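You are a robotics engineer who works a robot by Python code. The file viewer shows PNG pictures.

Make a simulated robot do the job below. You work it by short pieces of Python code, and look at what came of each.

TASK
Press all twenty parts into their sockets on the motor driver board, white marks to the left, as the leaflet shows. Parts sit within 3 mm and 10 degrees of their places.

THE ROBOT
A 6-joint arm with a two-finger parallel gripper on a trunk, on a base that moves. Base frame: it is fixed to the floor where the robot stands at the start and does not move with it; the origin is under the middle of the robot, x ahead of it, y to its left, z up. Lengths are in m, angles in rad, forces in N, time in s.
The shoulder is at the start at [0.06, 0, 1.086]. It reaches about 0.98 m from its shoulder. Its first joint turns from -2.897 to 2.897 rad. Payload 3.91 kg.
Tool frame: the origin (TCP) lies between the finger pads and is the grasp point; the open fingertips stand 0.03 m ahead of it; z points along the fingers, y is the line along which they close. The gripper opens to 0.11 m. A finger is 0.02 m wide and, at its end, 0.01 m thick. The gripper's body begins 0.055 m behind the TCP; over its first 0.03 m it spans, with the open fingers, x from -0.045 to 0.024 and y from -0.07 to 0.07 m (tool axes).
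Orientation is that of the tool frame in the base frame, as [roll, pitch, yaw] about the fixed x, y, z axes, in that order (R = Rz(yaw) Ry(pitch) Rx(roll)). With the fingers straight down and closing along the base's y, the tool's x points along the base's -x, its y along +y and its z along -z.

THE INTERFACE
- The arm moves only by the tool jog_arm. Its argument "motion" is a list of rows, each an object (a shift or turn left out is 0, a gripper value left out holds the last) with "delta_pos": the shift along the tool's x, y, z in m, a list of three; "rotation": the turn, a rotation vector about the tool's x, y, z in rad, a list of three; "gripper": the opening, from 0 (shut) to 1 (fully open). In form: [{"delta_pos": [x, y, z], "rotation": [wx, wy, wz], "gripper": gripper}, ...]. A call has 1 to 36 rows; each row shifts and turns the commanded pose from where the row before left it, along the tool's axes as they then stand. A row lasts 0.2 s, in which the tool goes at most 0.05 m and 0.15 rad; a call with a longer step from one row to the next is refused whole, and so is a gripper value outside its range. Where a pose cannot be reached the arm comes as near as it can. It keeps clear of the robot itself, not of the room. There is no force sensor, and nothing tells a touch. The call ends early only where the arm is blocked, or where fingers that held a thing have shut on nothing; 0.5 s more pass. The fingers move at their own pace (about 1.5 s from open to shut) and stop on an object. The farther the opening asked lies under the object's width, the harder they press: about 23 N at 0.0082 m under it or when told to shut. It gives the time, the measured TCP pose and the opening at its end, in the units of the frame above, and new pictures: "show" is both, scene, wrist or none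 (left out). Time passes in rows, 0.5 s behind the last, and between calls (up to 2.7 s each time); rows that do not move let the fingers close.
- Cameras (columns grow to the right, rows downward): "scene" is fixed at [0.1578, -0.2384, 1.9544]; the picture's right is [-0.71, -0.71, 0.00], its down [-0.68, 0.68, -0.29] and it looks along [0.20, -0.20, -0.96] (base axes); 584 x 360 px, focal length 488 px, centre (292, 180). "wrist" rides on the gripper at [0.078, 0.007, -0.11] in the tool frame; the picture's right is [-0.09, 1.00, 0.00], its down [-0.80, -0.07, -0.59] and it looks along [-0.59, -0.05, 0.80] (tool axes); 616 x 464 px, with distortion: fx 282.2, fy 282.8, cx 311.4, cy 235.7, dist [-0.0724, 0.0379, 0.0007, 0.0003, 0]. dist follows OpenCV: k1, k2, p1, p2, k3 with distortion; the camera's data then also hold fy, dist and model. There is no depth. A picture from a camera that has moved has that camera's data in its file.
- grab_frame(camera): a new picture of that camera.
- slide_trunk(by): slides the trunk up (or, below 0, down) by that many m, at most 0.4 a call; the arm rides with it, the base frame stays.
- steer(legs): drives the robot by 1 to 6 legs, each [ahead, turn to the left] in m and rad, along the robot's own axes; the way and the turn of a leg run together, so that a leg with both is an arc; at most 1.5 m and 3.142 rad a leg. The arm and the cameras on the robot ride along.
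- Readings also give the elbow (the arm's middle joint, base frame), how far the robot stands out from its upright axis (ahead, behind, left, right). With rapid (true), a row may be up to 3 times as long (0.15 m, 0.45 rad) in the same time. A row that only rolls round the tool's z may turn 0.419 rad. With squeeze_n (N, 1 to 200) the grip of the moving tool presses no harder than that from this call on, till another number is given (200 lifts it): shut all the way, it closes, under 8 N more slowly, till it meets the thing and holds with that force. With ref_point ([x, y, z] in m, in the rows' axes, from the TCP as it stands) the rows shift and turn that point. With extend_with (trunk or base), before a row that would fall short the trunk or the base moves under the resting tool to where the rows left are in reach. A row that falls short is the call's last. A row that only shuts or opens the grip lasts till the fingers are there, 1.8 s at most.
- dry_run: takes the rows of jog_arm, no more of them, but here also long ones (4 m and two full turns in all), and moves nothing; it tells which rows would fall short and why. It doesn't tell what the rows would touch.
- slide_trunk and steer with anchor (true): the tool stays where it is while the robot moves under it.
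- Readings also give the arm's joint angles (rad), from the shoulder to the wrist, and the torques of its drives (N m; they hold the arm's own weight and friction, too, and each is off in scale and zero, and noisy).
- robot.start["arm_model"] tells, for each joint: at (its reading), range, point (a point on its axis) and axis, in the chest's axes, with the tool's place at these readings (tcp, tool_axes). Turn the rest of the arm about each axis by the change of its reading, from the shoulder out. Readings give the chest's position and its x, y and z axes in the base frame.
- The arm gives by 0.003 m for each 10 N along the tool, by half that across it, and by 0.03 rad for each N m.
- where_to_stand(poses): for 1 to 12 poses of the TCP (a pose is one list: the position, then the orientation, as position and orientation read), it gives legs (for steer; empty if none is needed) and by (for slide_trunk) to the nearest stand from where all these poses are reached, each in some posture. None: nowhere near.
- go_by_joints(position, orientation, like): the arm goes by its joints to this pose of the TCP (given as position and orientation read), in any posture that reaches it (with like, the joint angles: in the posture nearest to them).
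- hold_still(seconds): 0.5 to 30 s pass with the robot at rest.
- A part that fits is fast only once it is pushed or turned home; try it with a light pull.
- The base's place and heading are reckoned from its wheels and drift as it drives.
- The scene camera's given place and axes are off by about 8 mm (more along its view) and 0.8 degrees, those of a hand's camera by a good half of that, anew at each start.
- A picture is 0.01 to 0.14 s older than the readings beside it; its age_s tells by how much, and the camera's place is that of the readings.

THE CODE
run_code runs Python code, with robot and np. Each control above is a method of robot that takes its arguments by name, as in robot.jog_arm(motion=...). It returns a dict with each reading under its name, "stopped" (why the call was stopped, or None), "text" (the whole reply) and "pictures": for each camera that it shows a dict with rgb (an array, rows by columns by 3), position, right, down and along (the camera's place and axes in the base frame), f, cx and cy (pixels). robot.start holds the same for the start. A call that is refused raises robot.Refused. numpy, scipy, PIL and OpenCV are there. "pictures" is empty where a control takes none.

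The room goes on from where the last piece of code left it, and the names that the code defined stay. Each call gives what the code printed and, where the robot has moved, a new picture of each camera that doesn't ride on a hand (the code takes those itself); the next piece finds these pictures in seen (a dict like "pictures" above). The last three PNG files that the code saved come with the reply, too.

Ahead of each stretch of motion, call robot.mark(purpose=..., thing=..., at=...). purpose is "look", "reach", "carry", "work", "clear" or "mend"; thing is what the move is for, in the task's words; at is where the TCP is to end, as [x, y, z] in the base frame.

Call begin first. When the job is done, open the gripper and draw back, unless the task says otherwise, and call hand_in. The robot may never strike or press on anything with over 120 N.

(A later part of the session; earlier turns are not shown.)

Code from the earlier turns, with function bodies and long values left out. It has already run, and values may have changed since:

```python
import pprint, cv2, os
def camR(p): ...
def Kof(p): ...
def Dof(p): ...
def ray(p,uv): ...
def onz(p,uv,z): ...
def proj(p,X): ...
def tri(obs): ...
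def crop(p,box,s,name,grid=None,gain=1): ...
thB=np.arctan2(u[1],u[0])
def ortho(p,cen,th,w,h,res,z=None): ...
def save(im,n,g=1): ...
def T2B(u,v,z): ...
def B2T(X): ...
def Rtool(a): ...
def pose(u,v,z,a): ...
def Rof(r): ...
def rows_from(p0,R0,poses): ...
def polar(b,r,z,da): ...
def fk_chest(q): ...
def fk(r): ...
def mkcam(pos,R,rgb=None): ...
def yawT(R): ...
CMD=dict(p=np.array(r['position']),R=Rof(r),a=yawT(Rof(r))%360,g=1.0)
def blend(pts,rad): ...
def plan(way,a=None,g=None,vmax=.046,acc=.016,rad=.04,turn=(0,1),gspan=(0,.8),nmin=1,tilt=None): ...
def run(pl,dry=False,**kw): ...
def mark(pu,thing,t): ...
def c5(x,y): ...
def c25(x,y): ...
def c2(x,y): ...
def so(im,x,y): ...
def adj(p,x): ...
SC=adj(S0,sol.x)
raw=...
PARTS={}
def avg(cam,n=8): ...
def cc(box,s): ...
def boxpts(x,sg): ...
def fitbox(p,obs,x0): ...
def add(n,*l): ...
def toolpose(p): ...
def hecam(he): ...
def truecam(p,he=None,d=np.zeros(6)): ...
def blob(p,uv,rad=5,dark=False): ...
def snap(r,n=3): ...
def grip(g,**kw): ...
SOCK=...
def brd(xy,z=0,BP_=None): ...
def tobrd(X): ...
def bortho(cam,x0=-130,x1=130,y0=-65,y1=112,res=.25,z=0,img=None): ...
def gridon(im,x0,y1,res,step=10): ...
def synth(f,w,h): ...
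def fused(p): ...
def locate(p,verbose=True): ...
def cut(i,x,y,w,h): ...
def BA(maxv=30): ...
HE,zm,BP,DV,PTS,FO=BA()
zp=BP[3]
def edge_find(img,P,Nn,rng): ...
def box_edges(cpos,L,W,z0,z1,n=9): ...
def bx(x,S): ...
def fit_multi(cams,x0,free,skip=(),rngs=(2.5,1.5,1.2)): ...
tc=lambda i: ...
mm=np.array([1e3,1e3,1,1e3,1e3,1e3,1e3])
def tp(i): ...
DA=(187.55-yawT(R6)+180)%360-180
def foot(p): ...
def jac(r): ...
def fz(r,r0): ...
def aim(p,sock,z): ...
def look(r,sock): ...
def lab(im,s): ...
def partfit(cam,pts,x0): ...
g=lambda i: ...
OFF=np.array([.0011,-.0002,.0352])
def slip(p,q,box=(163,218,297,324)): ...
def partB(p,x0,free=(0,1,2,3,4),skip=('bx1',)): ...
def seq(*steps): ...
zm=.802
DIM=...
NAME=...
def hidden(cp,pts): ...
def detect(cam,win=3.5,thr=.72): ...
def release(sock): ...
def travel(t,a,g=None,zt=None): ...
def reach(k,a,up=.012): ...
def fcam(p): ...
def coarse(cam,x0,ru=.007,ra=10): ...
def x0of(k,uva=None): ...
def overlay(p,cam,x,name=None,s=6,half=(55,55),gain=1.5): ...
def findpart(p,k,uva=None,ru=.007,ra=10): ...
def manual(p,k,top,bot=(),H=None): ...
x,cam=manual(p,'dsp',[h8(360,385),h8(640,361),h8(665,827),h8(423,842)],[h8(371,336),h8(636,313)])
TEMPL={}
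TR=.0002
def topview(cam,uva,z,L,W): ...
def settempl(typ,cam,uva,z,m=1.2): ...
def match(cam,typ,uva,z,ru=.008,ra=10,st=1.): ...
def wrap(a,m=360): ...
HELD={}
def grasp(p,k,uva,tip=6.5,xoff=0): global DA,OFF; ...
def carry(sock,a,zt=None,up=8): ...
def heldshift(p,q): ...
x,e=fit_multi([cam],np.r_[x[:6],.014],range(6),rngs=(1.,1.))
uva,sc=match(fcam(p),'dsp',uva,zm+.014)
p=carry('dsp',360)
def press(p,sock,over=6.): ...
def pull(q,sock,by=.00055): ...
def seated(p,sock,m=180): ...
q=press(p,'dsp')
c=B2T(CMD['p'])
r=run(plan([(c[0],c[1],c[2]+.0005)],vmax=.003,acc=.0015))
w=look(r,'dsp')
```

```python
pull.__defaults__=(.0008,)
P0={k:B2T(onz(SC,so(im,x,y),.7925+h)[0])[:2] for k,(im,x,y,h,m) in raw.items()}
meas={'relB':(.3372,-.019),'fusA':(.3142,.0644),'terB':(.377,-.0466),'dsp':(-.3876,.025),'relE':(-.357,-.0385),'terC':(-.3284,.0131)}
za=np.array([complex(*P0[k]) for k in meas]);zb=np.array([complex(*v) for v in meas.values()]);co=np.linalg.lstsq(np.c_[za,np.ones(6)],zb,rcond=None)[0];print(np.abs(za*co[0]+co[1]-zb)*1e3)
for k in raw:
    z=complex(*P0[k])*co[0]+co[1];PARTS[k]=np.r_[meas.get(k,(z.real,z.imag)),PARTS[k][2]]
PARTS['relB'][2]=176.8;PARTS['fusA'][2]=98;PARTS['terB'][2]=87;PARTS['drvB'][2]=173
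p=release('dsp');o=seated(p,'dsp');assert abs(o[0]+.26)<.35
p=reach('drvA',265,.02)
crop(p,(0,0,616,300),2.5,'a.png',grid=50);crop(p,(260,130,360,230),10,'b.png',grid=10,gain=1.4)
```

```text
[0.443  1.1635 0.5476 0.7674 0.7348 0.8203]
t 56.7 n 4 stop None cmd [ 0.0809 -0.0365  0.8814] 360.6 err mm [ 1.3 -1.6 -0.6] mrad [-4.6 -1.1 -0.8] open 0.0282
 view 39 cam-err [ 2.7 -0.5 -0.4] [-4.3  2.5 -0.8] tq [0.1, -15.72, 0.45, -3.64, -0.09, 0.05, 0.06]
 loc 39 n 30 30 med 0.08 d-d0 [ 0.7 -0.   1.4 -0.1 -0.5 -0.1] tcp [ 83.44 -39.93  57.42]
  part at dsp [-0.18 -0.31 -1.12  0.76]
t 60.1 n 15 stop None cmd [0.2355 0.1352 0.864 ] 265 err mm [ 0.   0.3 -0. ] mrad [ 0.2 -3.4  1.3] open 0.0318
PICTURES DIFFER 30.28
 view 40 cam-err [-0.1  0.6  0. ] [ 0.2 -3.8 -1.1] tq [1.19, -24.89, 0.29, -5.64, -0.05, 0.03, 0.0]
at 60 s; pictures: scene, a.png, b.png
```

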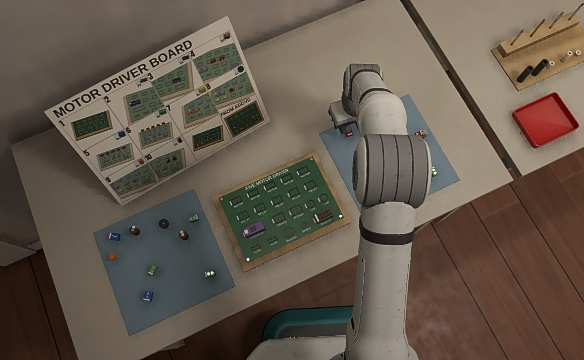

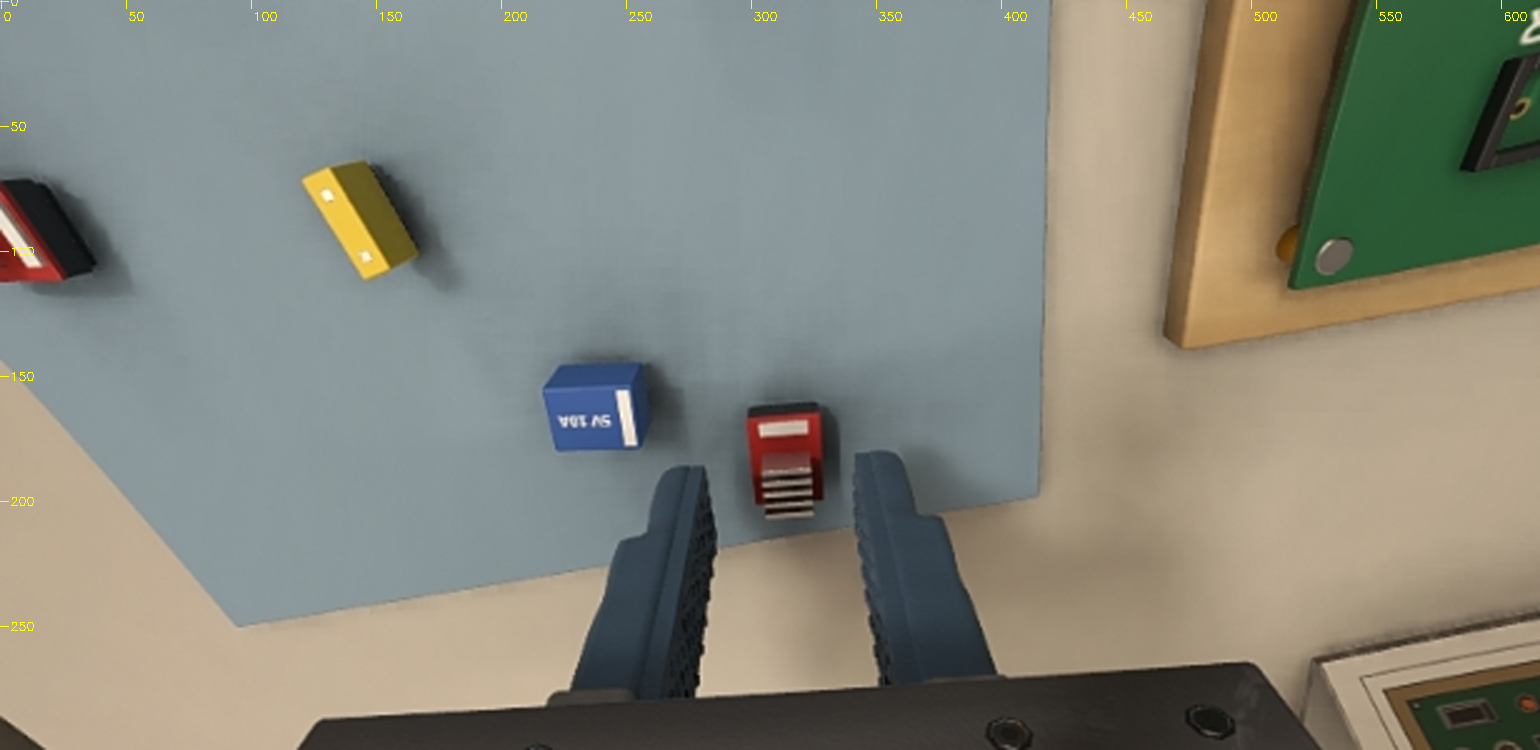

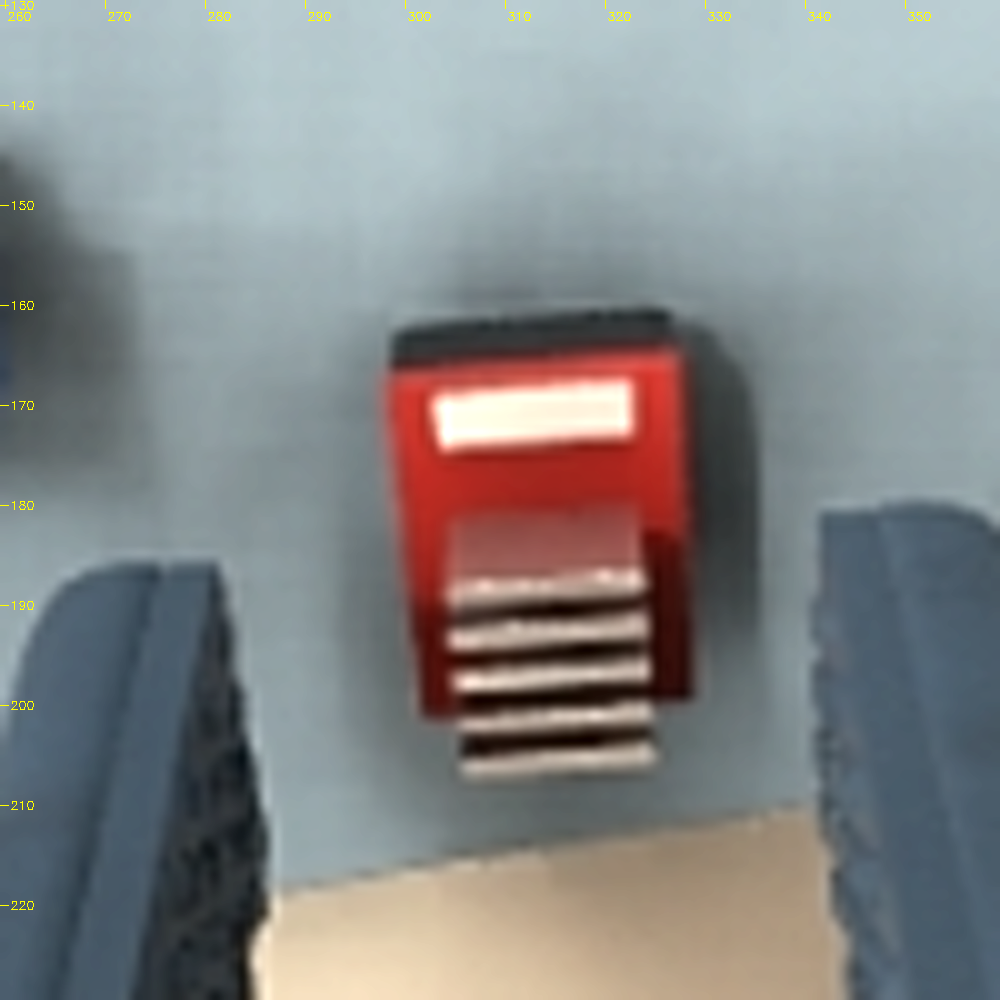

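```python
zm=.8015
g10=cc((260,130),10)
x,cam=manual(p,'drv',[g10(385,375),g10(680,353),g10(695,700),g10(422,718)],[g10(395,328),g10(670,306)])
_topview=topview;CUT=[0]
def topview(cam,uva,z,L,W): return np.ascontiguousarray(_topview(cam,uva,z,L,W)[:,CUT[0]:])
_match=match
def match(cam,typ,*a,**k):
    CUT[0]=78 if typ=='drv' else 0
    try: return _match(cam,typ,*a,**k)
    finally: CUT[0]=0
CUT[0]=78;settempl('drv',cam,x[:3],zm+.012);CUT[0]=0
def find(p,k,**kw):
    uva,sc=match(fcam(p),k[:3],PARTS[k],zm+DIM[k[:3]][2]/1e3,**kw);print('  found',k,uva,round(sc,2));assert sc>.7,'not found';return uva
p=snap(p['r']);uva=find(p,'drvA')
q=grasp(p,'drvA',uva,tip=5.8);crop(q,(250,130,370,260),6,'a.png',gain=1.6)
p=carry('drv1',180);crop(p,(150,60,480,280),3,'b.png',gain=1.2)
```

```text
manual [234.63 136.94 264.21  24.17  17.83   4.52  12.  ] res 0.38
 view 41 cam-err [-0.1  0.6  0. ] [ 0.2 -3.8 -1.1] tq [1.19, -24.89, 0.29, -5.64, -0.05, 0.03, 0.0]
  found drvA [  0.2364   0.1432 258.6681] 0.55
Traceback (most recent call last):
  File "code46", line 15, in <module>
    p=snap(p['r']);uva=find(p,'drvA')
                       ~~~~^^^^^^^^^^
  File "code46", line 14, in find
    uva,sc=match(fcam(p),k[:3],PARTS[k],zm+DIM[k[:3]][2]/1e3,**kw);print('  found',k,uva,round(sc,2));assert sc>.7,'not found';return uva
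                                                                                                             ^^^^^
AssertionError: not found
at 60 s; pictures: none, as the robot has not moved
```

```python
crop(p,(0,0,616,300),2.5,'a.png',grid=50);print(PARTS['drvA'],TEMPL['drv'].shape);print(match(cam,'drv',PARTS['drvA'],zm+.012))
save(cv2.resize(TEMPL['drv'],None,fx=4,fy=4),'b.png')
```

```text
[  0.2355   0.1352 265.    ] (94, 46, 3)
(array([  0.2364,   0.1432, 258.6315]), np.float64(0.5492838621139526))
at 60 s; pictures: a.png, b.png
```

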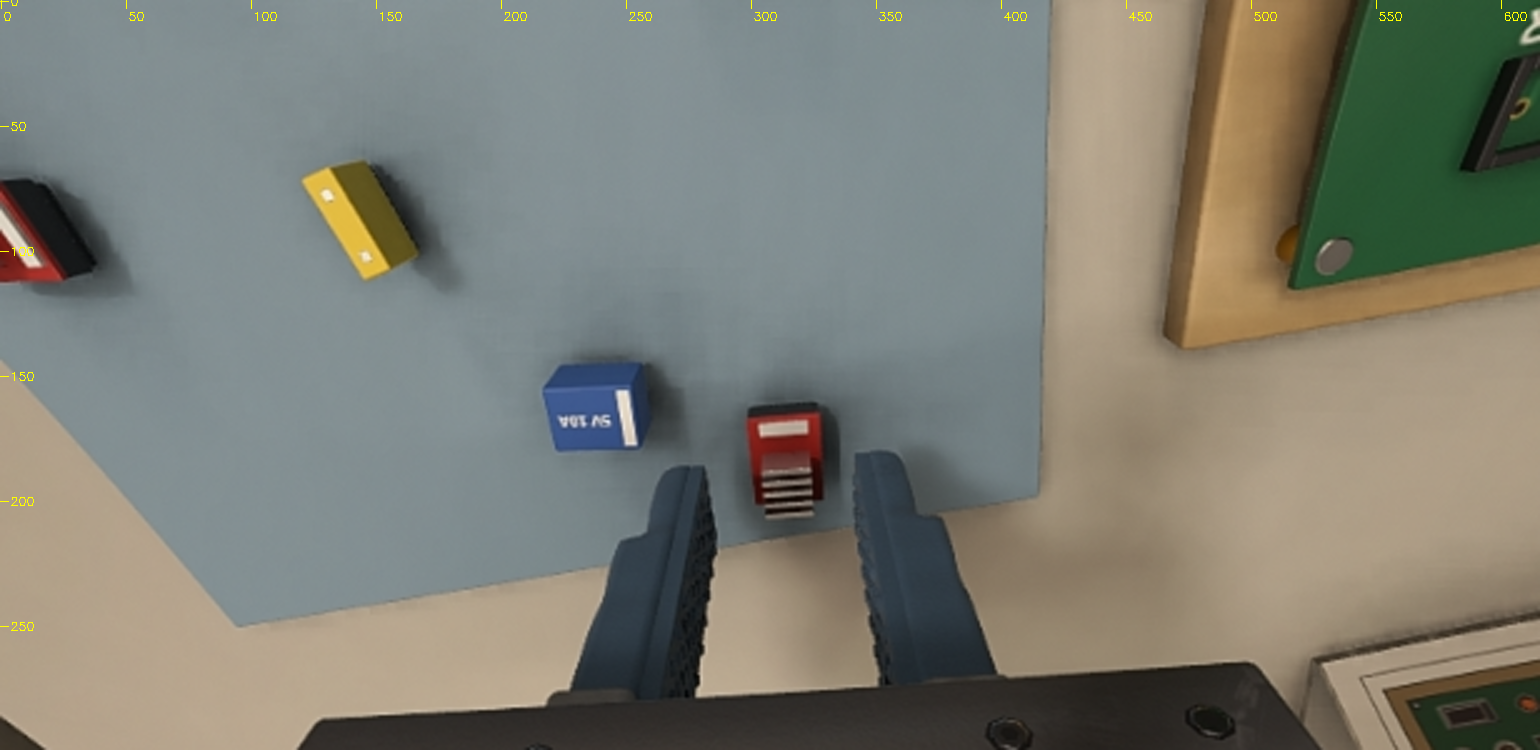

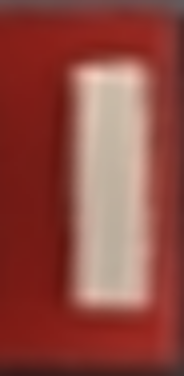

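```python
def topview(cam,uva,z,L,W): return np.ascontiguousarray(_topview(cam,uva,z,L+CUT[0]*TR,W)[:,CUT[0]:])
p=snap(p['r']);uva=find(p,'drvA')
q=grasp(p,'drvA',uva,tip=5.8);crop(q,(250,130,370,260),6,'a.png',gain=1.6)
p=carry('drv1',180);crop(p,(150,60,480,280),3,'b.png',gain=1.2)
```

```text
view 42 cam-err [-0.1  0.6  0. ] [ 0.2 -3.8 -1.1] tq [1.19, -24.89, 0.29, -5.64, -0.05, 0.03, 0.0]
  found drvA [  0.2347   0.1369 264.0963] 1.0
t 61.4 n 4 stop None cmd [0.2347 0.1365 0.8373] 264.1 err mm [ 0.7 -1.  -0.1] mrad [-0.3 -4.3  2.2] open 0.0318
t 62.1 n 1 stop None cmd [0.2347 0.1365 0.8373] 264.1 err mm [ 0.7 -0.8 -0.5] mrad [ 0.1 -3.4  2.2] open 0.0174
 view 43 cam-err [-0.5  0.5 -1. ] [ 1.9 -4.   1.2] tq [0.98, -24.97, 0.35, -6.05, -0.06, -0.02, -0.04]
  in hand [-0.42 -0.22 35.05] turn -0.83 score 0.96
t 65.9 n 17 stop None cmd [-0.0154  0.0005  0.866 ] 180.5 err mm [ 0.2  0.8 -1.1] mrad [-4.   0.7  2.5] open 0.0173
 view 44 cam-err [-0.2  1.7 -0.8] [-3.8  0.2  1. ] tq [1.27, -17.48, 0.63, -4.25, 0.01, 0.03, -0.05]
 loc 44 n 64 64 med 0.06 d-d0 [-0.3  1.2  0.3 -0.4  0.8  0.4] tcp [-15.48  -0.13  42.16]
  foot off [-0.9  -0.24  7.11] yaw -0.1
  slip [0.18 0.09]
at 66 s; pictures: scene, a.png, b.png
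```

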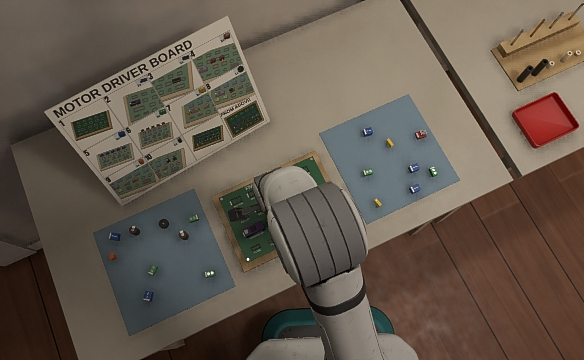

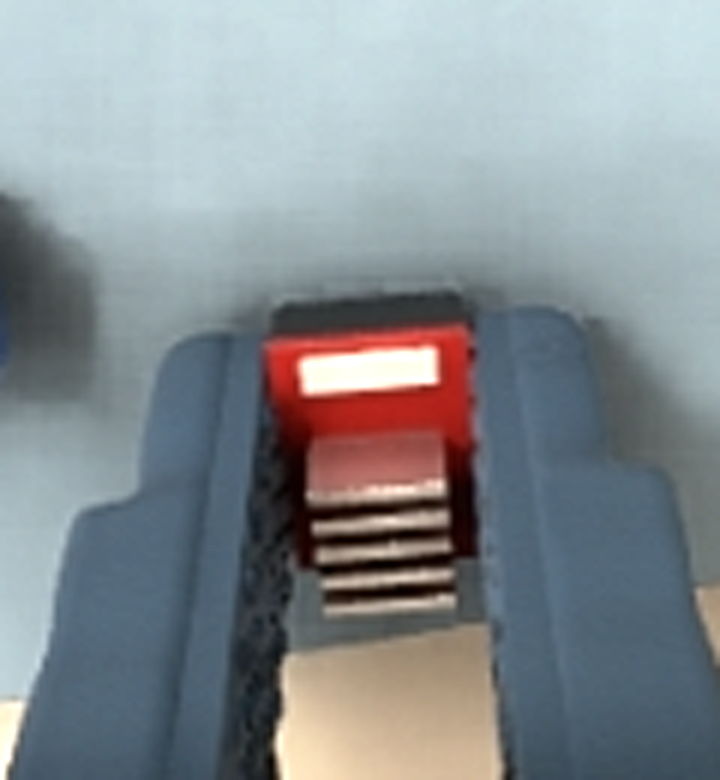

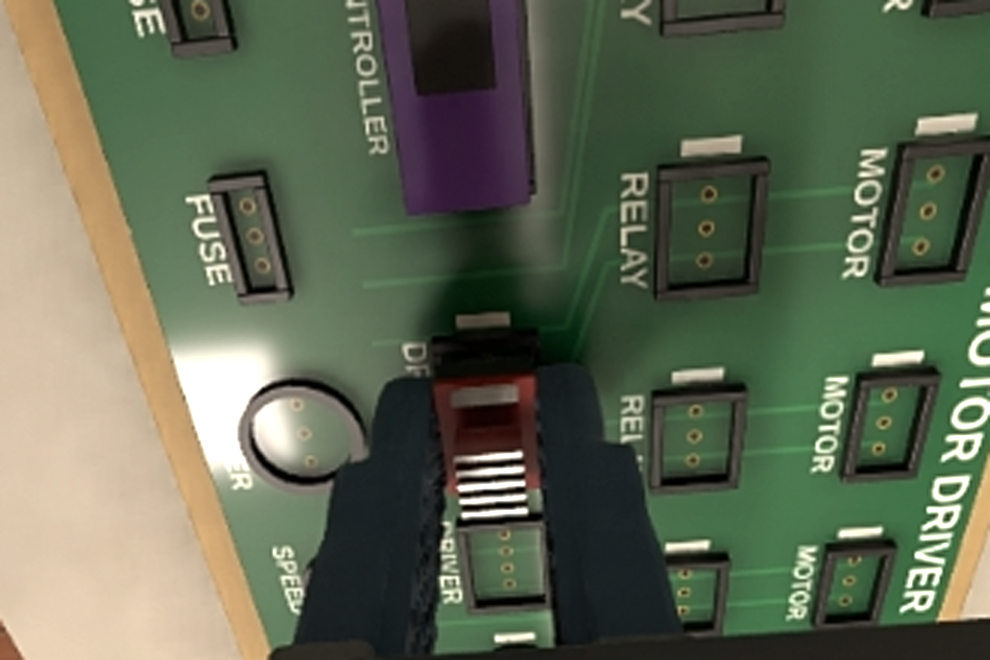

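```python
def seat(p,sock):
    q=press(p,sock);o1=seated(q,sock);w=pull(q,sock);assert w['rise']<.2,'came up'
    p=release(sock);o2=seated(p,sock);crop(p,(230,100,390,240),4,'c.png',gain=1.5);return p
def fetch(k,a,sock,a2,tip,up=.012,zt=None,**kw):
    p=reach(k,a,up);p=snap(p['r']);HELD['hover']=p;crop(p,(150,60,480,280),3,'a.png',gain=1.2);uva=find(p,k,**kw)
    q=grasp(p,k,uva,tip=tip);p=carry(sock,a2,zt);crop(p,(150,60,480,280),3,'b.png',gain=1.2);return p
p=seat(p,'drv1')
p=fetch('drvB',173,'drv2',180,6.2,.018)
```

```text
t 67.1 n 5 stop None cmd [-0.0145  0.0008  0.8529] 180.6 err mm [-0.5  0.2  7. ] mrad [-4.3 -0.2  0.8] open 0.0173
 view 45 cam-err [-1.3  1.3  5.2] [-5.4 -2.3 -0.5] tq [0.72, -9.98, 0.12, -1.53, -0.07, -0.48, 0.09]
 loc 45 n 60 60 med 0.07 d-d0 [ 0.8  1.   0.6 -0.4 -0.1 -0.3] tcp [-14.6    0.01  35.37]
  foot off [-0.05 -0.04  0.32] yaw -0.08
  force 18.7 slip [-0.07  0.01]
  part at drv1 [ 0.29  0.28 -1.02  0.8 ]
t 68.2 n 5 stop None cmd [-0.0146  0.0007  0.8601] 180.6 err mm [-0.5  0.2 -0.1] mrad [-4.   0.7  0.7] open 0.0173
 view 46 cam-err [-1.2  1.4 -1.9] [-4.3 -0.6 -0.3] tq [0.39, -18.03, 0.0, -3.94, -0.1, -0.04, 0.01]
 loc 46 n 60 60 med 0.08 d-d0 [ 0.5  1.2  0.7 -0.3 -0.1 -0.3] tcp [-14.6    0.05  35.42]
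  foot off [-0.05 -0.05  0.37] yaw -0.06
  PULL force -2.0 rise 0.05 slip [ 0.03 -0.01]
t 69.7 n 4 stop None cmd [-0.0146  0.0007  0.8814] 180.6 err mm [0.6 0.3 0.5] mrad [-4.   0.7  0.7] open 0.0253
 view 47 cam-err [0.3 0.6 0.1] [-2.6 -0.2 -0.8] tq [0.35, -17.38, 0.29, -3.82, -0.07, 0.12, 0.09]
 loc 47 n 72 72 med 0.07 d-d0 [-0.5  0.4  1.1 -0.6  0.9 -0. ] tcp [-14.2   -0.97  58.31]
  part at drv1 [ 0.31  0.42 -0.11  0.85]
t 72.6 n 13 stop None cmd [0.3961 0.0523 0.8615] 173 err mm [ 0.4 -0.4  0. ] mrad [-6.1  1.3  2. ] open 0.0313
 view 48 cam-err [-0.2  0.9  0.4] [-4.4  0.1  2.7] tq [0.53, -26.3, 0.27, -6.69, -0.14, -0.09, 0.03]
 view 49 cam-err [-0.2  0.9  0.4] [-4.4  0.1  2.7] tq [0.53, -26.3, 0.27, -6.69, -0.14, -0.09, 0.03]
  found drvB [  0.3956   0.0536 172.6226] 0.96
t 73.8 n 4 stop None cmd [0.3955 0.0533 0.8375] 172.5 err mm [-0.8  1.1  2.2] mrad [-4.7  1.8  1. ] open 0.0313
t 74.5 n 1 stop None cmd [0.3955 0.0533 0.8375] 172.5 err mm [-0.8  1.2  1.8] mrad [-4.7  1.8  1. ] open 0.0172
 view 50 cam-err [-1.1  1.1  0.1] [-5.5  0.3  1.2] tq [0.65, -25.99, 0.48, -6.46, -0.07, -0.05, -0.01]
  in hand [-0.83 -0.17 36.94] turn -0.48 score 0.97
t 77.9 n 14 stop None cmd [0.0282 0.0011 0.8677] 180.5 err mm [ 0.8  0.5 -0.6] mrad [-1.8 -2.1 -3.5] open 0.0172
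 view 51 cam-err [ 0.2  1.2 -0.3] [-2.5 -3.  -4.3] tq [0.97, -17.83, 0.13, -3.8, -0.07, -0.06, 0.01]
 loc 51 n 62 62 med 0.08 d-d0 [-0.   0.8  1.7  0.3  0.7 -0.7] tcp [28.46  0.25 43.14]
  foot off [-0.65  0.23  6.2 ] yaw -0.34
  slip [-0.15  0.07]
at 78 s; pictures: scene, c.png, a.png, b.png
```

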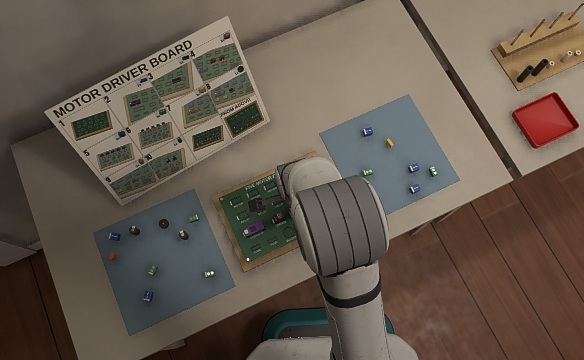

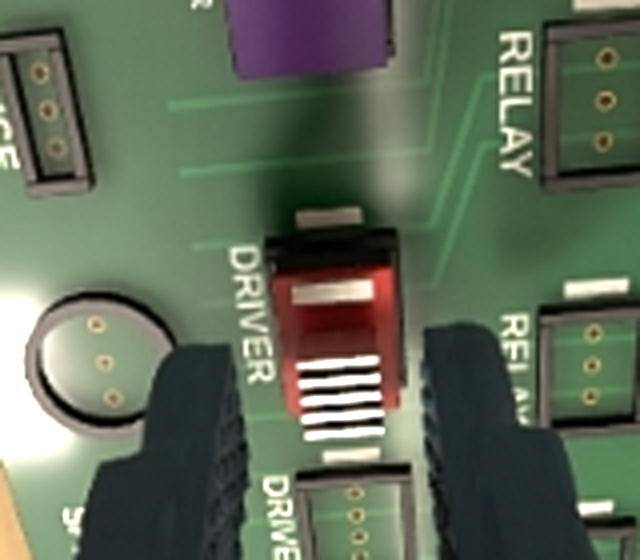

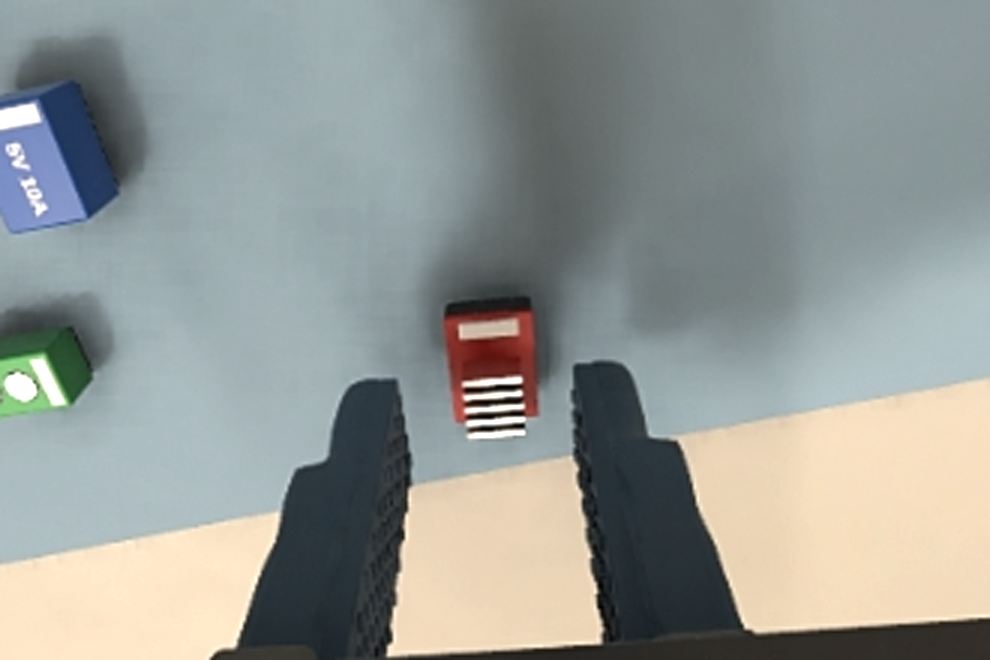

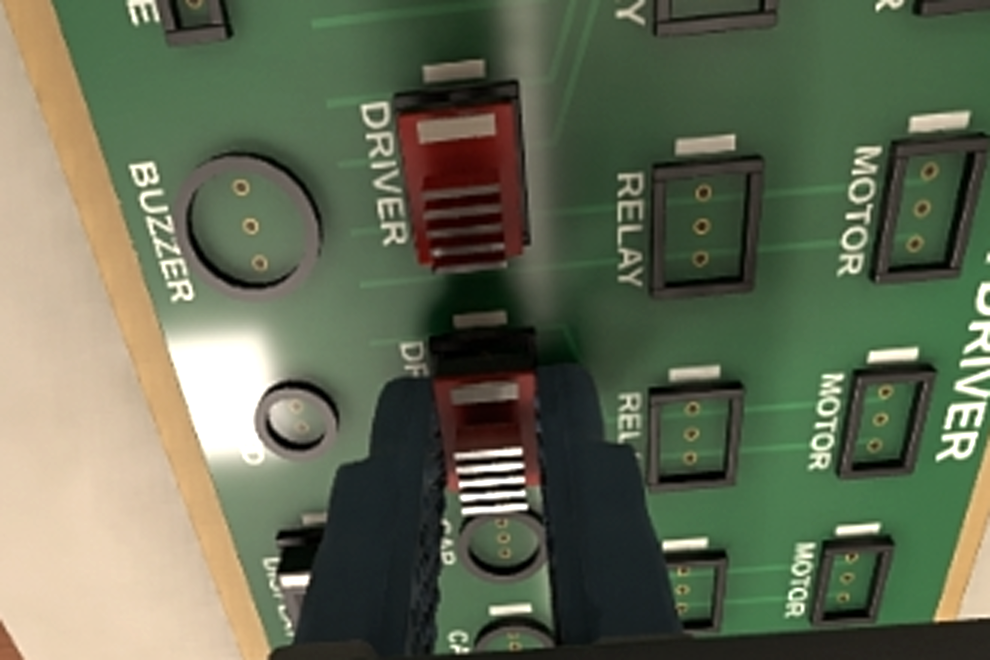

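```python
def pull(q,sock,by=.0012):
    p=HELD['free'];f,_=foot(q);assert f[2]<2 and np.hypot(*(f[:2]-SOCK[sock]))<2.2,'not home'
    t=B2T(CMD['p']+brd(f[:2])[0]-brd(SOCK[sock])[0]);t[2]=q['t'][2]+by
    mark('work',NAME[sock[:3]],t)
    for it in range(3):
        r=run(plan([tuple(t)],vmax=.003,acc=.0015));w=look(r,sock);w['load']=1
        dz=(w['t'][2]-q['t'][2])*1e3;F=fz(r,p['r']);print('  PULL force',round(F,1),'rise',round(dz,2),'slip',heldshift(q,w));w['rise']=dz
        if dz>.2 or F<-2.4: break
        t[2]+=.0003
    return w
p=seat(p,'drv2')
p=reach('relA',171)
crop(p,(260,130,360,230),10,'b.png',grid=10,gain=1.4)
```

```text
t 79.1 n 5 stop None cmd [0.0288 0.0009 0.8555] 180.9 err mm [1.1 0.8 5. ] mrad [-3.4 -0.5  0.5] open 0.0172
 view 52 cam-err [0.4 1.4 4.4] [-4.4 -3.3 -0.8] tq [1.07, -11.67, 0.19, -2.0, 0.07, -0.41, 0.01]
 loc 52 n 59 59 med 0.08 d-d0 [-1.1  0.3  0.8  0.2  1.2  0.5] tcp [28.96 -0.07 37.34]
  foot off [-0.05 -0.05  0.4 ] yaw 0.17
  force 15.8 slip [-0.12 -0.06]
  part at drv2 [ 0.34  0.18 -1.05  0.79]
t 80.0 n 4 stop None cmd [0.0288 0.0008 0.8619] 180.9 err mm [ 1.1  0.9 -1.4] mrad [-1.5 -1.2  0.5] open 0.0172
PICTURES DIFFER 35.92
 view 53 cam-err [ 0.5  1.5 -2. ] [-3.1 -2.5 -1. ] tq [0.83, -19.35, 0.11, -3.75, -0.13, -0.03, 0.03]
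 loc 53 n 59 59 med 0.09 d-d0 [-0.5  0.4  0.9  0.1  1.1  0.5] tcp [29.02 -0.02 37.33]
  foot off [-0.07 -0.04  0.38] yaw 0.16
  PULL force -4.5 rise -0.02 slip [ 0.01 -0.01]
t 81.5 n 4 stop None cmd [0.0288 0.0008 0.8814] 180.9 err mm [-1.2  0.1  0.7] mrad [-1.5 -1.2  0.5] open 0.0253
 view 54 cam-err [-1.5  0.4  1.7] [-2.3 -3.1  0.7] tq [0.84, -16.31, 0.1, -4.08, -0.1, -0.07, 0.03]
 loc 54 n 66 66 med 0.08 d-d0 [-1.3  0.6  0.2  0.4 -1.  -0. ] tcp [28.8   0.05 59.2 ]
  part at drv2 [0.3  0.39 0.17 0.82]
t 83.9 n 10 stop None cmd [0.2777 0.1125 0.8625] 171 err mm [2.6 2.2 0.9] mrad [-0.1  1.9 -3.1] open 0.0291
 view 55 cam-err [ 2.4  1.9 -1. ] [-0.2 -0.7 -4.2] tq [0.78, -24.9, 0.32, -6.2, -0.07, 0.02, 0.01]
at 84 s; pictures: scene, c.png, b.png
```

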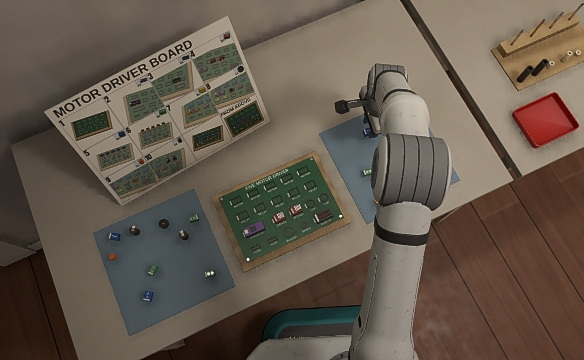

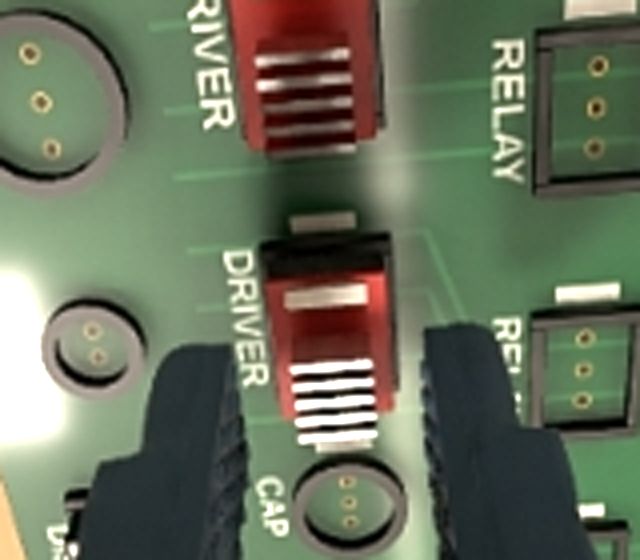

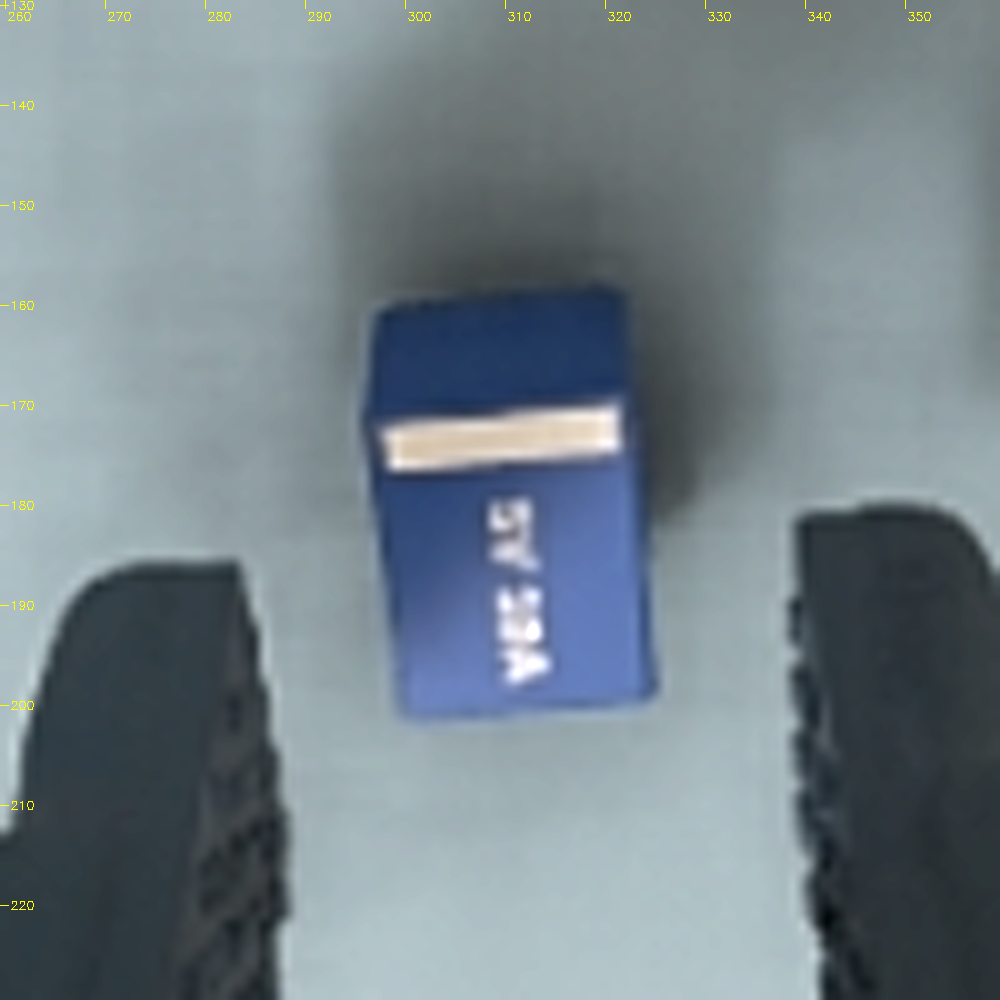

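```python
press.__defaults__=(6.8,)
x,cam=manual(p,'rel',[g10(360,413),g10(640,390),g10(659,703),g10(399,721)],[g10(373,306),g10(626,283)])
settempl('rel',cam,x[:3],zm+.019)
p=snap(p['r']);uva=find(p,'relA')
q=grasp(p,'relA',uva,tip=7.5);crop(q,(250,130,370,260),4,'a.png',gain=1.6)
p=carry('rel5',180);crop(p,(150,60,480,280),3,'b.png',gain=1.2)
```

```text
manual [277.97 114.03 170.69  20.8   16.24   2.57  19.  ] res 0.33
 view 56 cam-err [ 2.4  1.9 -1. ] [-0.2 -0.7 -4.2] tq [0.78, -24.9, 0.32, -6.2, -0.07, 0.02, 0.01]
  found relA [  0.278    0.114  170.6779] 1.0
t 85.1 n 4 stop None cmd [0.2755 0.112  0.8391] 170.9 err mm [0.2 1.2 2.2] mrad [-1.2 -0.  -1.1] open 0.0291
t 85.8 n 1 stop None cmd [0.2755 0.112  0.8391] 170.9 err mm [0.4 1.5 1.8] mrad [-1.2 -0.  -1.1] open 0.015
 view 57 cam-err [-0.3  1.7  0.7] [-1.  -0.9 -2. ] tq [1.25, -24.52, -0.17, -6.08, -0.09, 0.04, 0.04]
  in hand [-2.38 -0.1  38.82] turn 0.77 score 0.87
t 88.3 n 10 stop None cmd [0.0841 0.0439 0.8693] 180.5 err mm [ 1.8  0.7 -0.3] mrad [-2.3  2.5 -4.5] open 0.015
 view 58 cam-err [-0.2  2.4  0.5] [-2.7 -1.3 -5.9] tq [1.03, -19.87, 0.07, -4.53, -0.08, 0.05, 0.0]
 loc 58 n 40 39 med 0.09 d-d0 [ 0.2  0.6  0.6  0.3  0.5 -0.1] tcp [85.43 42.97 45.94]
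  foot off [-0.08  0.83  7.13] yaw -0.48
  slip [-0.26  0.06]
at 88 s; pictures: scene, a.png, b.png
```

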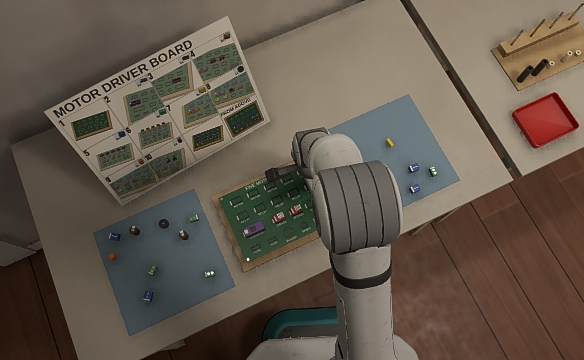

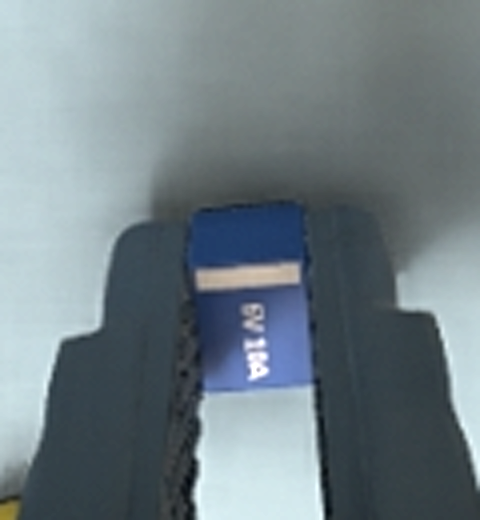

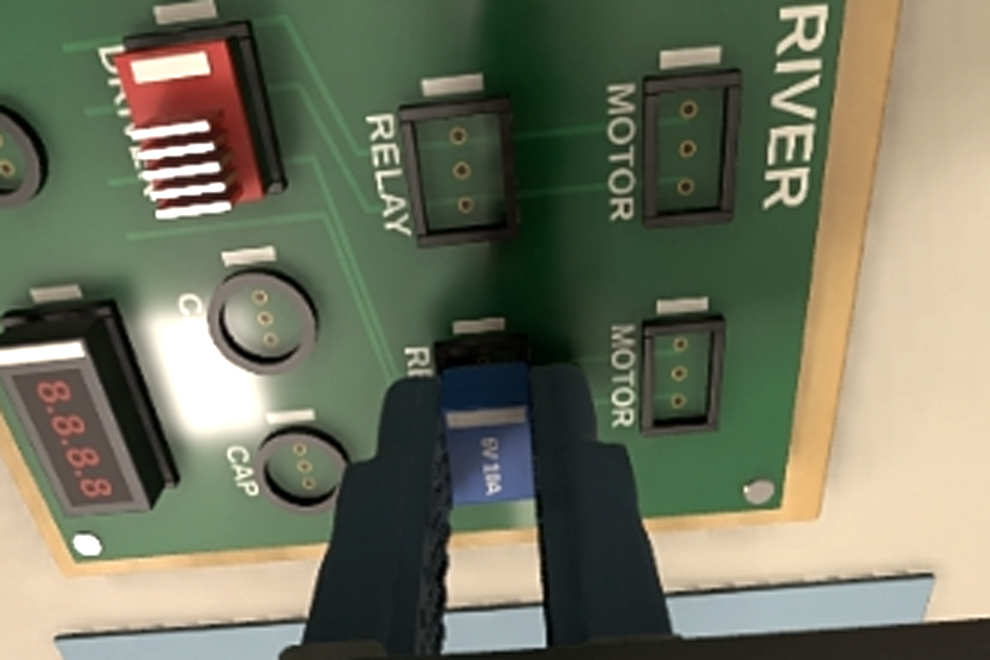

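```python
def grasp(p,k,uva,tip=6.5):
    global OFF,DA
    fcam(p);L,W,H=DIM[k[:3]];ez=p['t'][2]-CMD['p'][2]
    t=(uva[0]-.0002,uva[1]-.001,zm+.03+tip/1e3-ez-.0005);a=CMD['a']+wrap(uva[2]-CMD['a'],180)
    ztop=t[2]+(H-tip+3)/1e3;mark('reach',NAME[k[:3]],t)
    way=[(t[0],t[1],ztop),t] if CMD['p'][2]>ztop+.003 else [t]
    r=run(plan(way,a=a,rad=.008,vmax=.014,acc=.008,turn=(0,.6)))
    assert (r['position'][2]-CMD['p'][2])-ez<.0035,'finger stands on something'
    r=grip(0);q=snap(r);HELD['view']=q
    assert abs(r['opening']*1e3+.5-W)<1.5,'width'
    return inhand(q,k,uva)
def inhand(q,k,uva):
    global OFF,DA
    cam=fcam(q);L,W,H=DIM[k[:3]]
    c=B2T(q['t']+q['R'].apply([0,0,.03]));m=uva[2]+wrap(yawT(q['R'])-uva[2],180)
    w,sc=match(cam,k[:3],[c[0],c[1],m],zm+H/1e3,.004,0 if k[:3] in('buz','knb') else 6 if k[:3]=='cap' else 2,.5)
    OFF=q['R'].inv().apply(T2B(w[0],w[1],zm)-q['t']);DA=wrap(w[2]-yawT(q['R']),180)
    print('  in hand',np.round(OFF*1e3,2),'turn',round(DA,2),'score',round(sc,2));assert sc>.65
    OFF[1]=-.0001
    if k[:3]!='cap': DA=0
    HELD.update(k=k,m=wrap(w[2]-yawT(q['R'])),view=q);return q
p=seat(p,'rel5')
```

```text
t 89.6 n 5 stop None cmd [0.0842 0.043  0.8554] 181.0 err mm [1.7 0.7 5.7] mrad [-7.1  0.8 -6.9] open 0.015
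 view 59 cam-err [-0.   1.7  7.5] [-5.4 -0.9 -5.6] tq [-1.1, -10.96, 0.44, -1.5, 0.28, -0.23, -0.02]
 loc 59 n 39 36 med 0.11 d-d0 [0.9 0.2 1.7 0.4 0.1 0.3] tcp [85.97 42.01 38.91]
  foot off [ 0.54 -0.03  0.11] yaw 0.0
  force 20.1 slip [0.   0.04]
  part at rel5 [ 0.58 -0.1   0.52  0.75]
t 90.7 n 5 stop None cmd [0.0847 0.043  0.8635] 181.0 err mm [ 1.2  0.6 -2.4] mrad [-4.5  2.2 -6.9] open 0.015
 view 60 cam-err [-0.5  1.8 -0.6] [-3.6 -0.7 -5.4] tq [0.69, -21.77, 0.07, -4.34, -0.11, 0.5, 0.08]
 loc 60 n 38 35 med 0.11 d-d0 [-0.9 -0.1  1.4  0.5  0.1  0.3] tcp [85.99 42.04 38.87]
  foot off [ 0.57 -0.02  0.07] yaw -0.01
  PULL force -5.2 rise -0.03 slip [0.02 0.01]
t 92.1 n 4 stop None cmd [0.0847 0.043  0.8814] 181.0 err mm [-0.3  2.1  1.6] mrad [-4.5  2.2 -6.9] open 0.0238
 view 61 cam-err [-1.6  1.9 -0.2] [-3.9 -0.1 -4.6] tq [1.24, -18.93, 0.16, -4.87, -0.14, 0.01, -0.01]
 loc 61 n 43 43 med 0.09 d-d0 [ 0.5 -1.2  1.3 -0.4  0.5 -0.7] tcp [84.59 41.89 58.  ]
  part at rel5 [ 0.59 -0.07 -0.09  0.89]
at 92 s; pictures: scene, c.png
```

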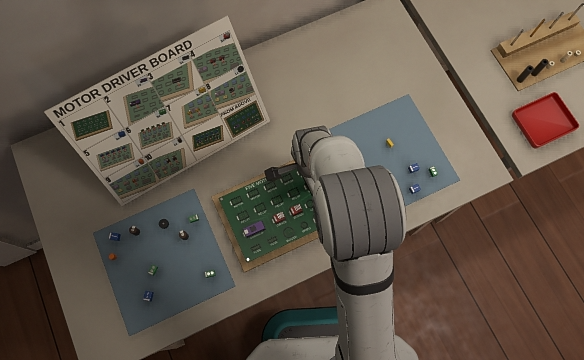

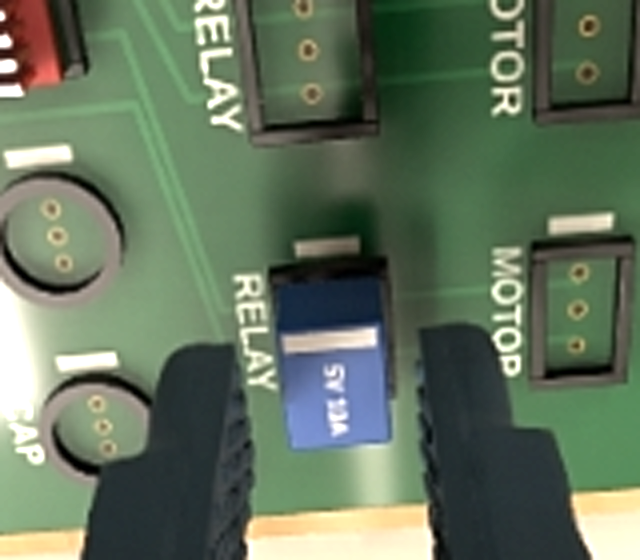

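```python
DIM['rel'][2]=20
p=fetch('relB',177,'rel4',180,7.5)
p=seat(p,'rel4')
p=fetch('relC',180,'rel3',180,7.5)
```

```text
t 94.6 n 9 stop None cmd [ 0.3372 -0.019   0.8635] 177 err mm [-0.  -0.8  0.3] mrad [-0.2 -0.5 -1.8] open 0.0302
PICTURES DIFFER 36.0
 view 62 cam-err [-1.1 -0.7 -1.1] [-0.4 -1.2 -2.8] tq [1.21, -22.57, 0.0, -4.3, 0.0, -0.15, 0.01]
 view 63 cam-err [-1.1 -0.7 -1.1] [-0.4 -1.2 -2.8] tq [1.21, -22.57, 0.0, -4.3, 0.0, -0.15, 0.01]
  found relB [  0.3364  -0.0186 176.3763] 0.93
t 95.6 n 4 stop None cmd [ 0.3362 -0.0196  0.8389] 176.4 err mm [ 0.4 -0.6  0.4] mrad [ 0.2  0.5 -3.9] open 0.0302
t 96.4 n 1 stop None cmd [ 0.3362 -0.0196  0.8389] 176.4 err mm [ 0.6 -0.2  1.5] mrad [-0.6 -1.5 -3.9] open 0.015
 view 64 cam-err [ 0.5 -0.5  0.2] [-1.  -1.8 -0.8] tq [1.28, -21.94, 0.19, -3.84, -0.01, 0.1, 0.01]
  in hand [ 0.29  0.01 38.25] turn 0.86 score 0.7
t 99.2 n 12 stop None cmd [0.0427 0.0433 0.869 ] 180.5 err mm [-0.7 -1.   1.2] mrad [-1.2 -3.4 -3.5] open 0.015
 view 65 cam-err [-1.9  0.7 -0.4] [ 0.3 -4.8 -4. ] tq [0.31, -19.68, 0.35, -3.55, -0.01, -0.12, -0.01]
 loc 65 n 46 44 med 0.09 d-d0 [-0.3  0.6  0.3  0.2  0.2 -0. ] tcp [42.37 41.29 45.95]
  foot off [-1.94 -0.67  7.7 ] yaw -0.42
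  slip [-0.18  0.09]
t 100.4 n 5 stop None cmd [0.0447 0.044  0.8545] 181.0 err mm [-0.8  0.9  7.3] mrad [ 1.1 -3.1 -2.8] open 0.015
PICTURES DIFFER 48.6
PICTURES DIFFER 36.52
 view 66 cam-err [-1.5 -0.1  7.7] [-0.5 -4.  -3.5] tq [3.26, -11.39, 0.25, -2.35, -0.37, -0.64, -0.04]
 loc 66 n 42 40 med 0.09 d-d0 [-0.7 -0.   0.7 -0.2  0.7  0.2] tcp [44.02 41.98 38.78]
  foot off [-0.3   0.02  0.53] yaw 0.06
  force 20.9 slip [-0.04 -0.04]
  part at rel4 [0.07 0.02 1.16 0.74]
t 101.9 n 5 stop None cmd [0.0444 0.044  0.8634] 181.0 err mm [ 0.1 -0.1  1.5] mrad [ 2.9 -3.7 -2.8] open 0.015
 view 67 cam-err [-0.9  0.3  1.8] [ 1.3 -5.5 -4.7] tq [1.78, -19.53, 0.39, -4.77, -0.29, -0.05, 0.08]
 loc 67 n 44 41 med 0.1 d-d0 [-1.7  1.4  0.7  0.4  0.6 -2.2] tcp [44.39 42.29 39.41]
  foot off [0.04 0.3  1.16] yaw 0.02
  PULL force 1.8 rise 0.62 slip [-0.02 -0.01]
Traceback (most recent call last):
  File "code53", line 4, in <module>
    p=seat(p,'rel4')
  File "code49", line 3, in seat
    q=press(p,sock);o1=seated(q,sock);w=pull(q,sock);assert w['rise']<.2,'came up'
                                                            ^^^^^^^^^^^^
AssertionError: came up
at 102 s; pictures: scene, a.png, b.png
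```

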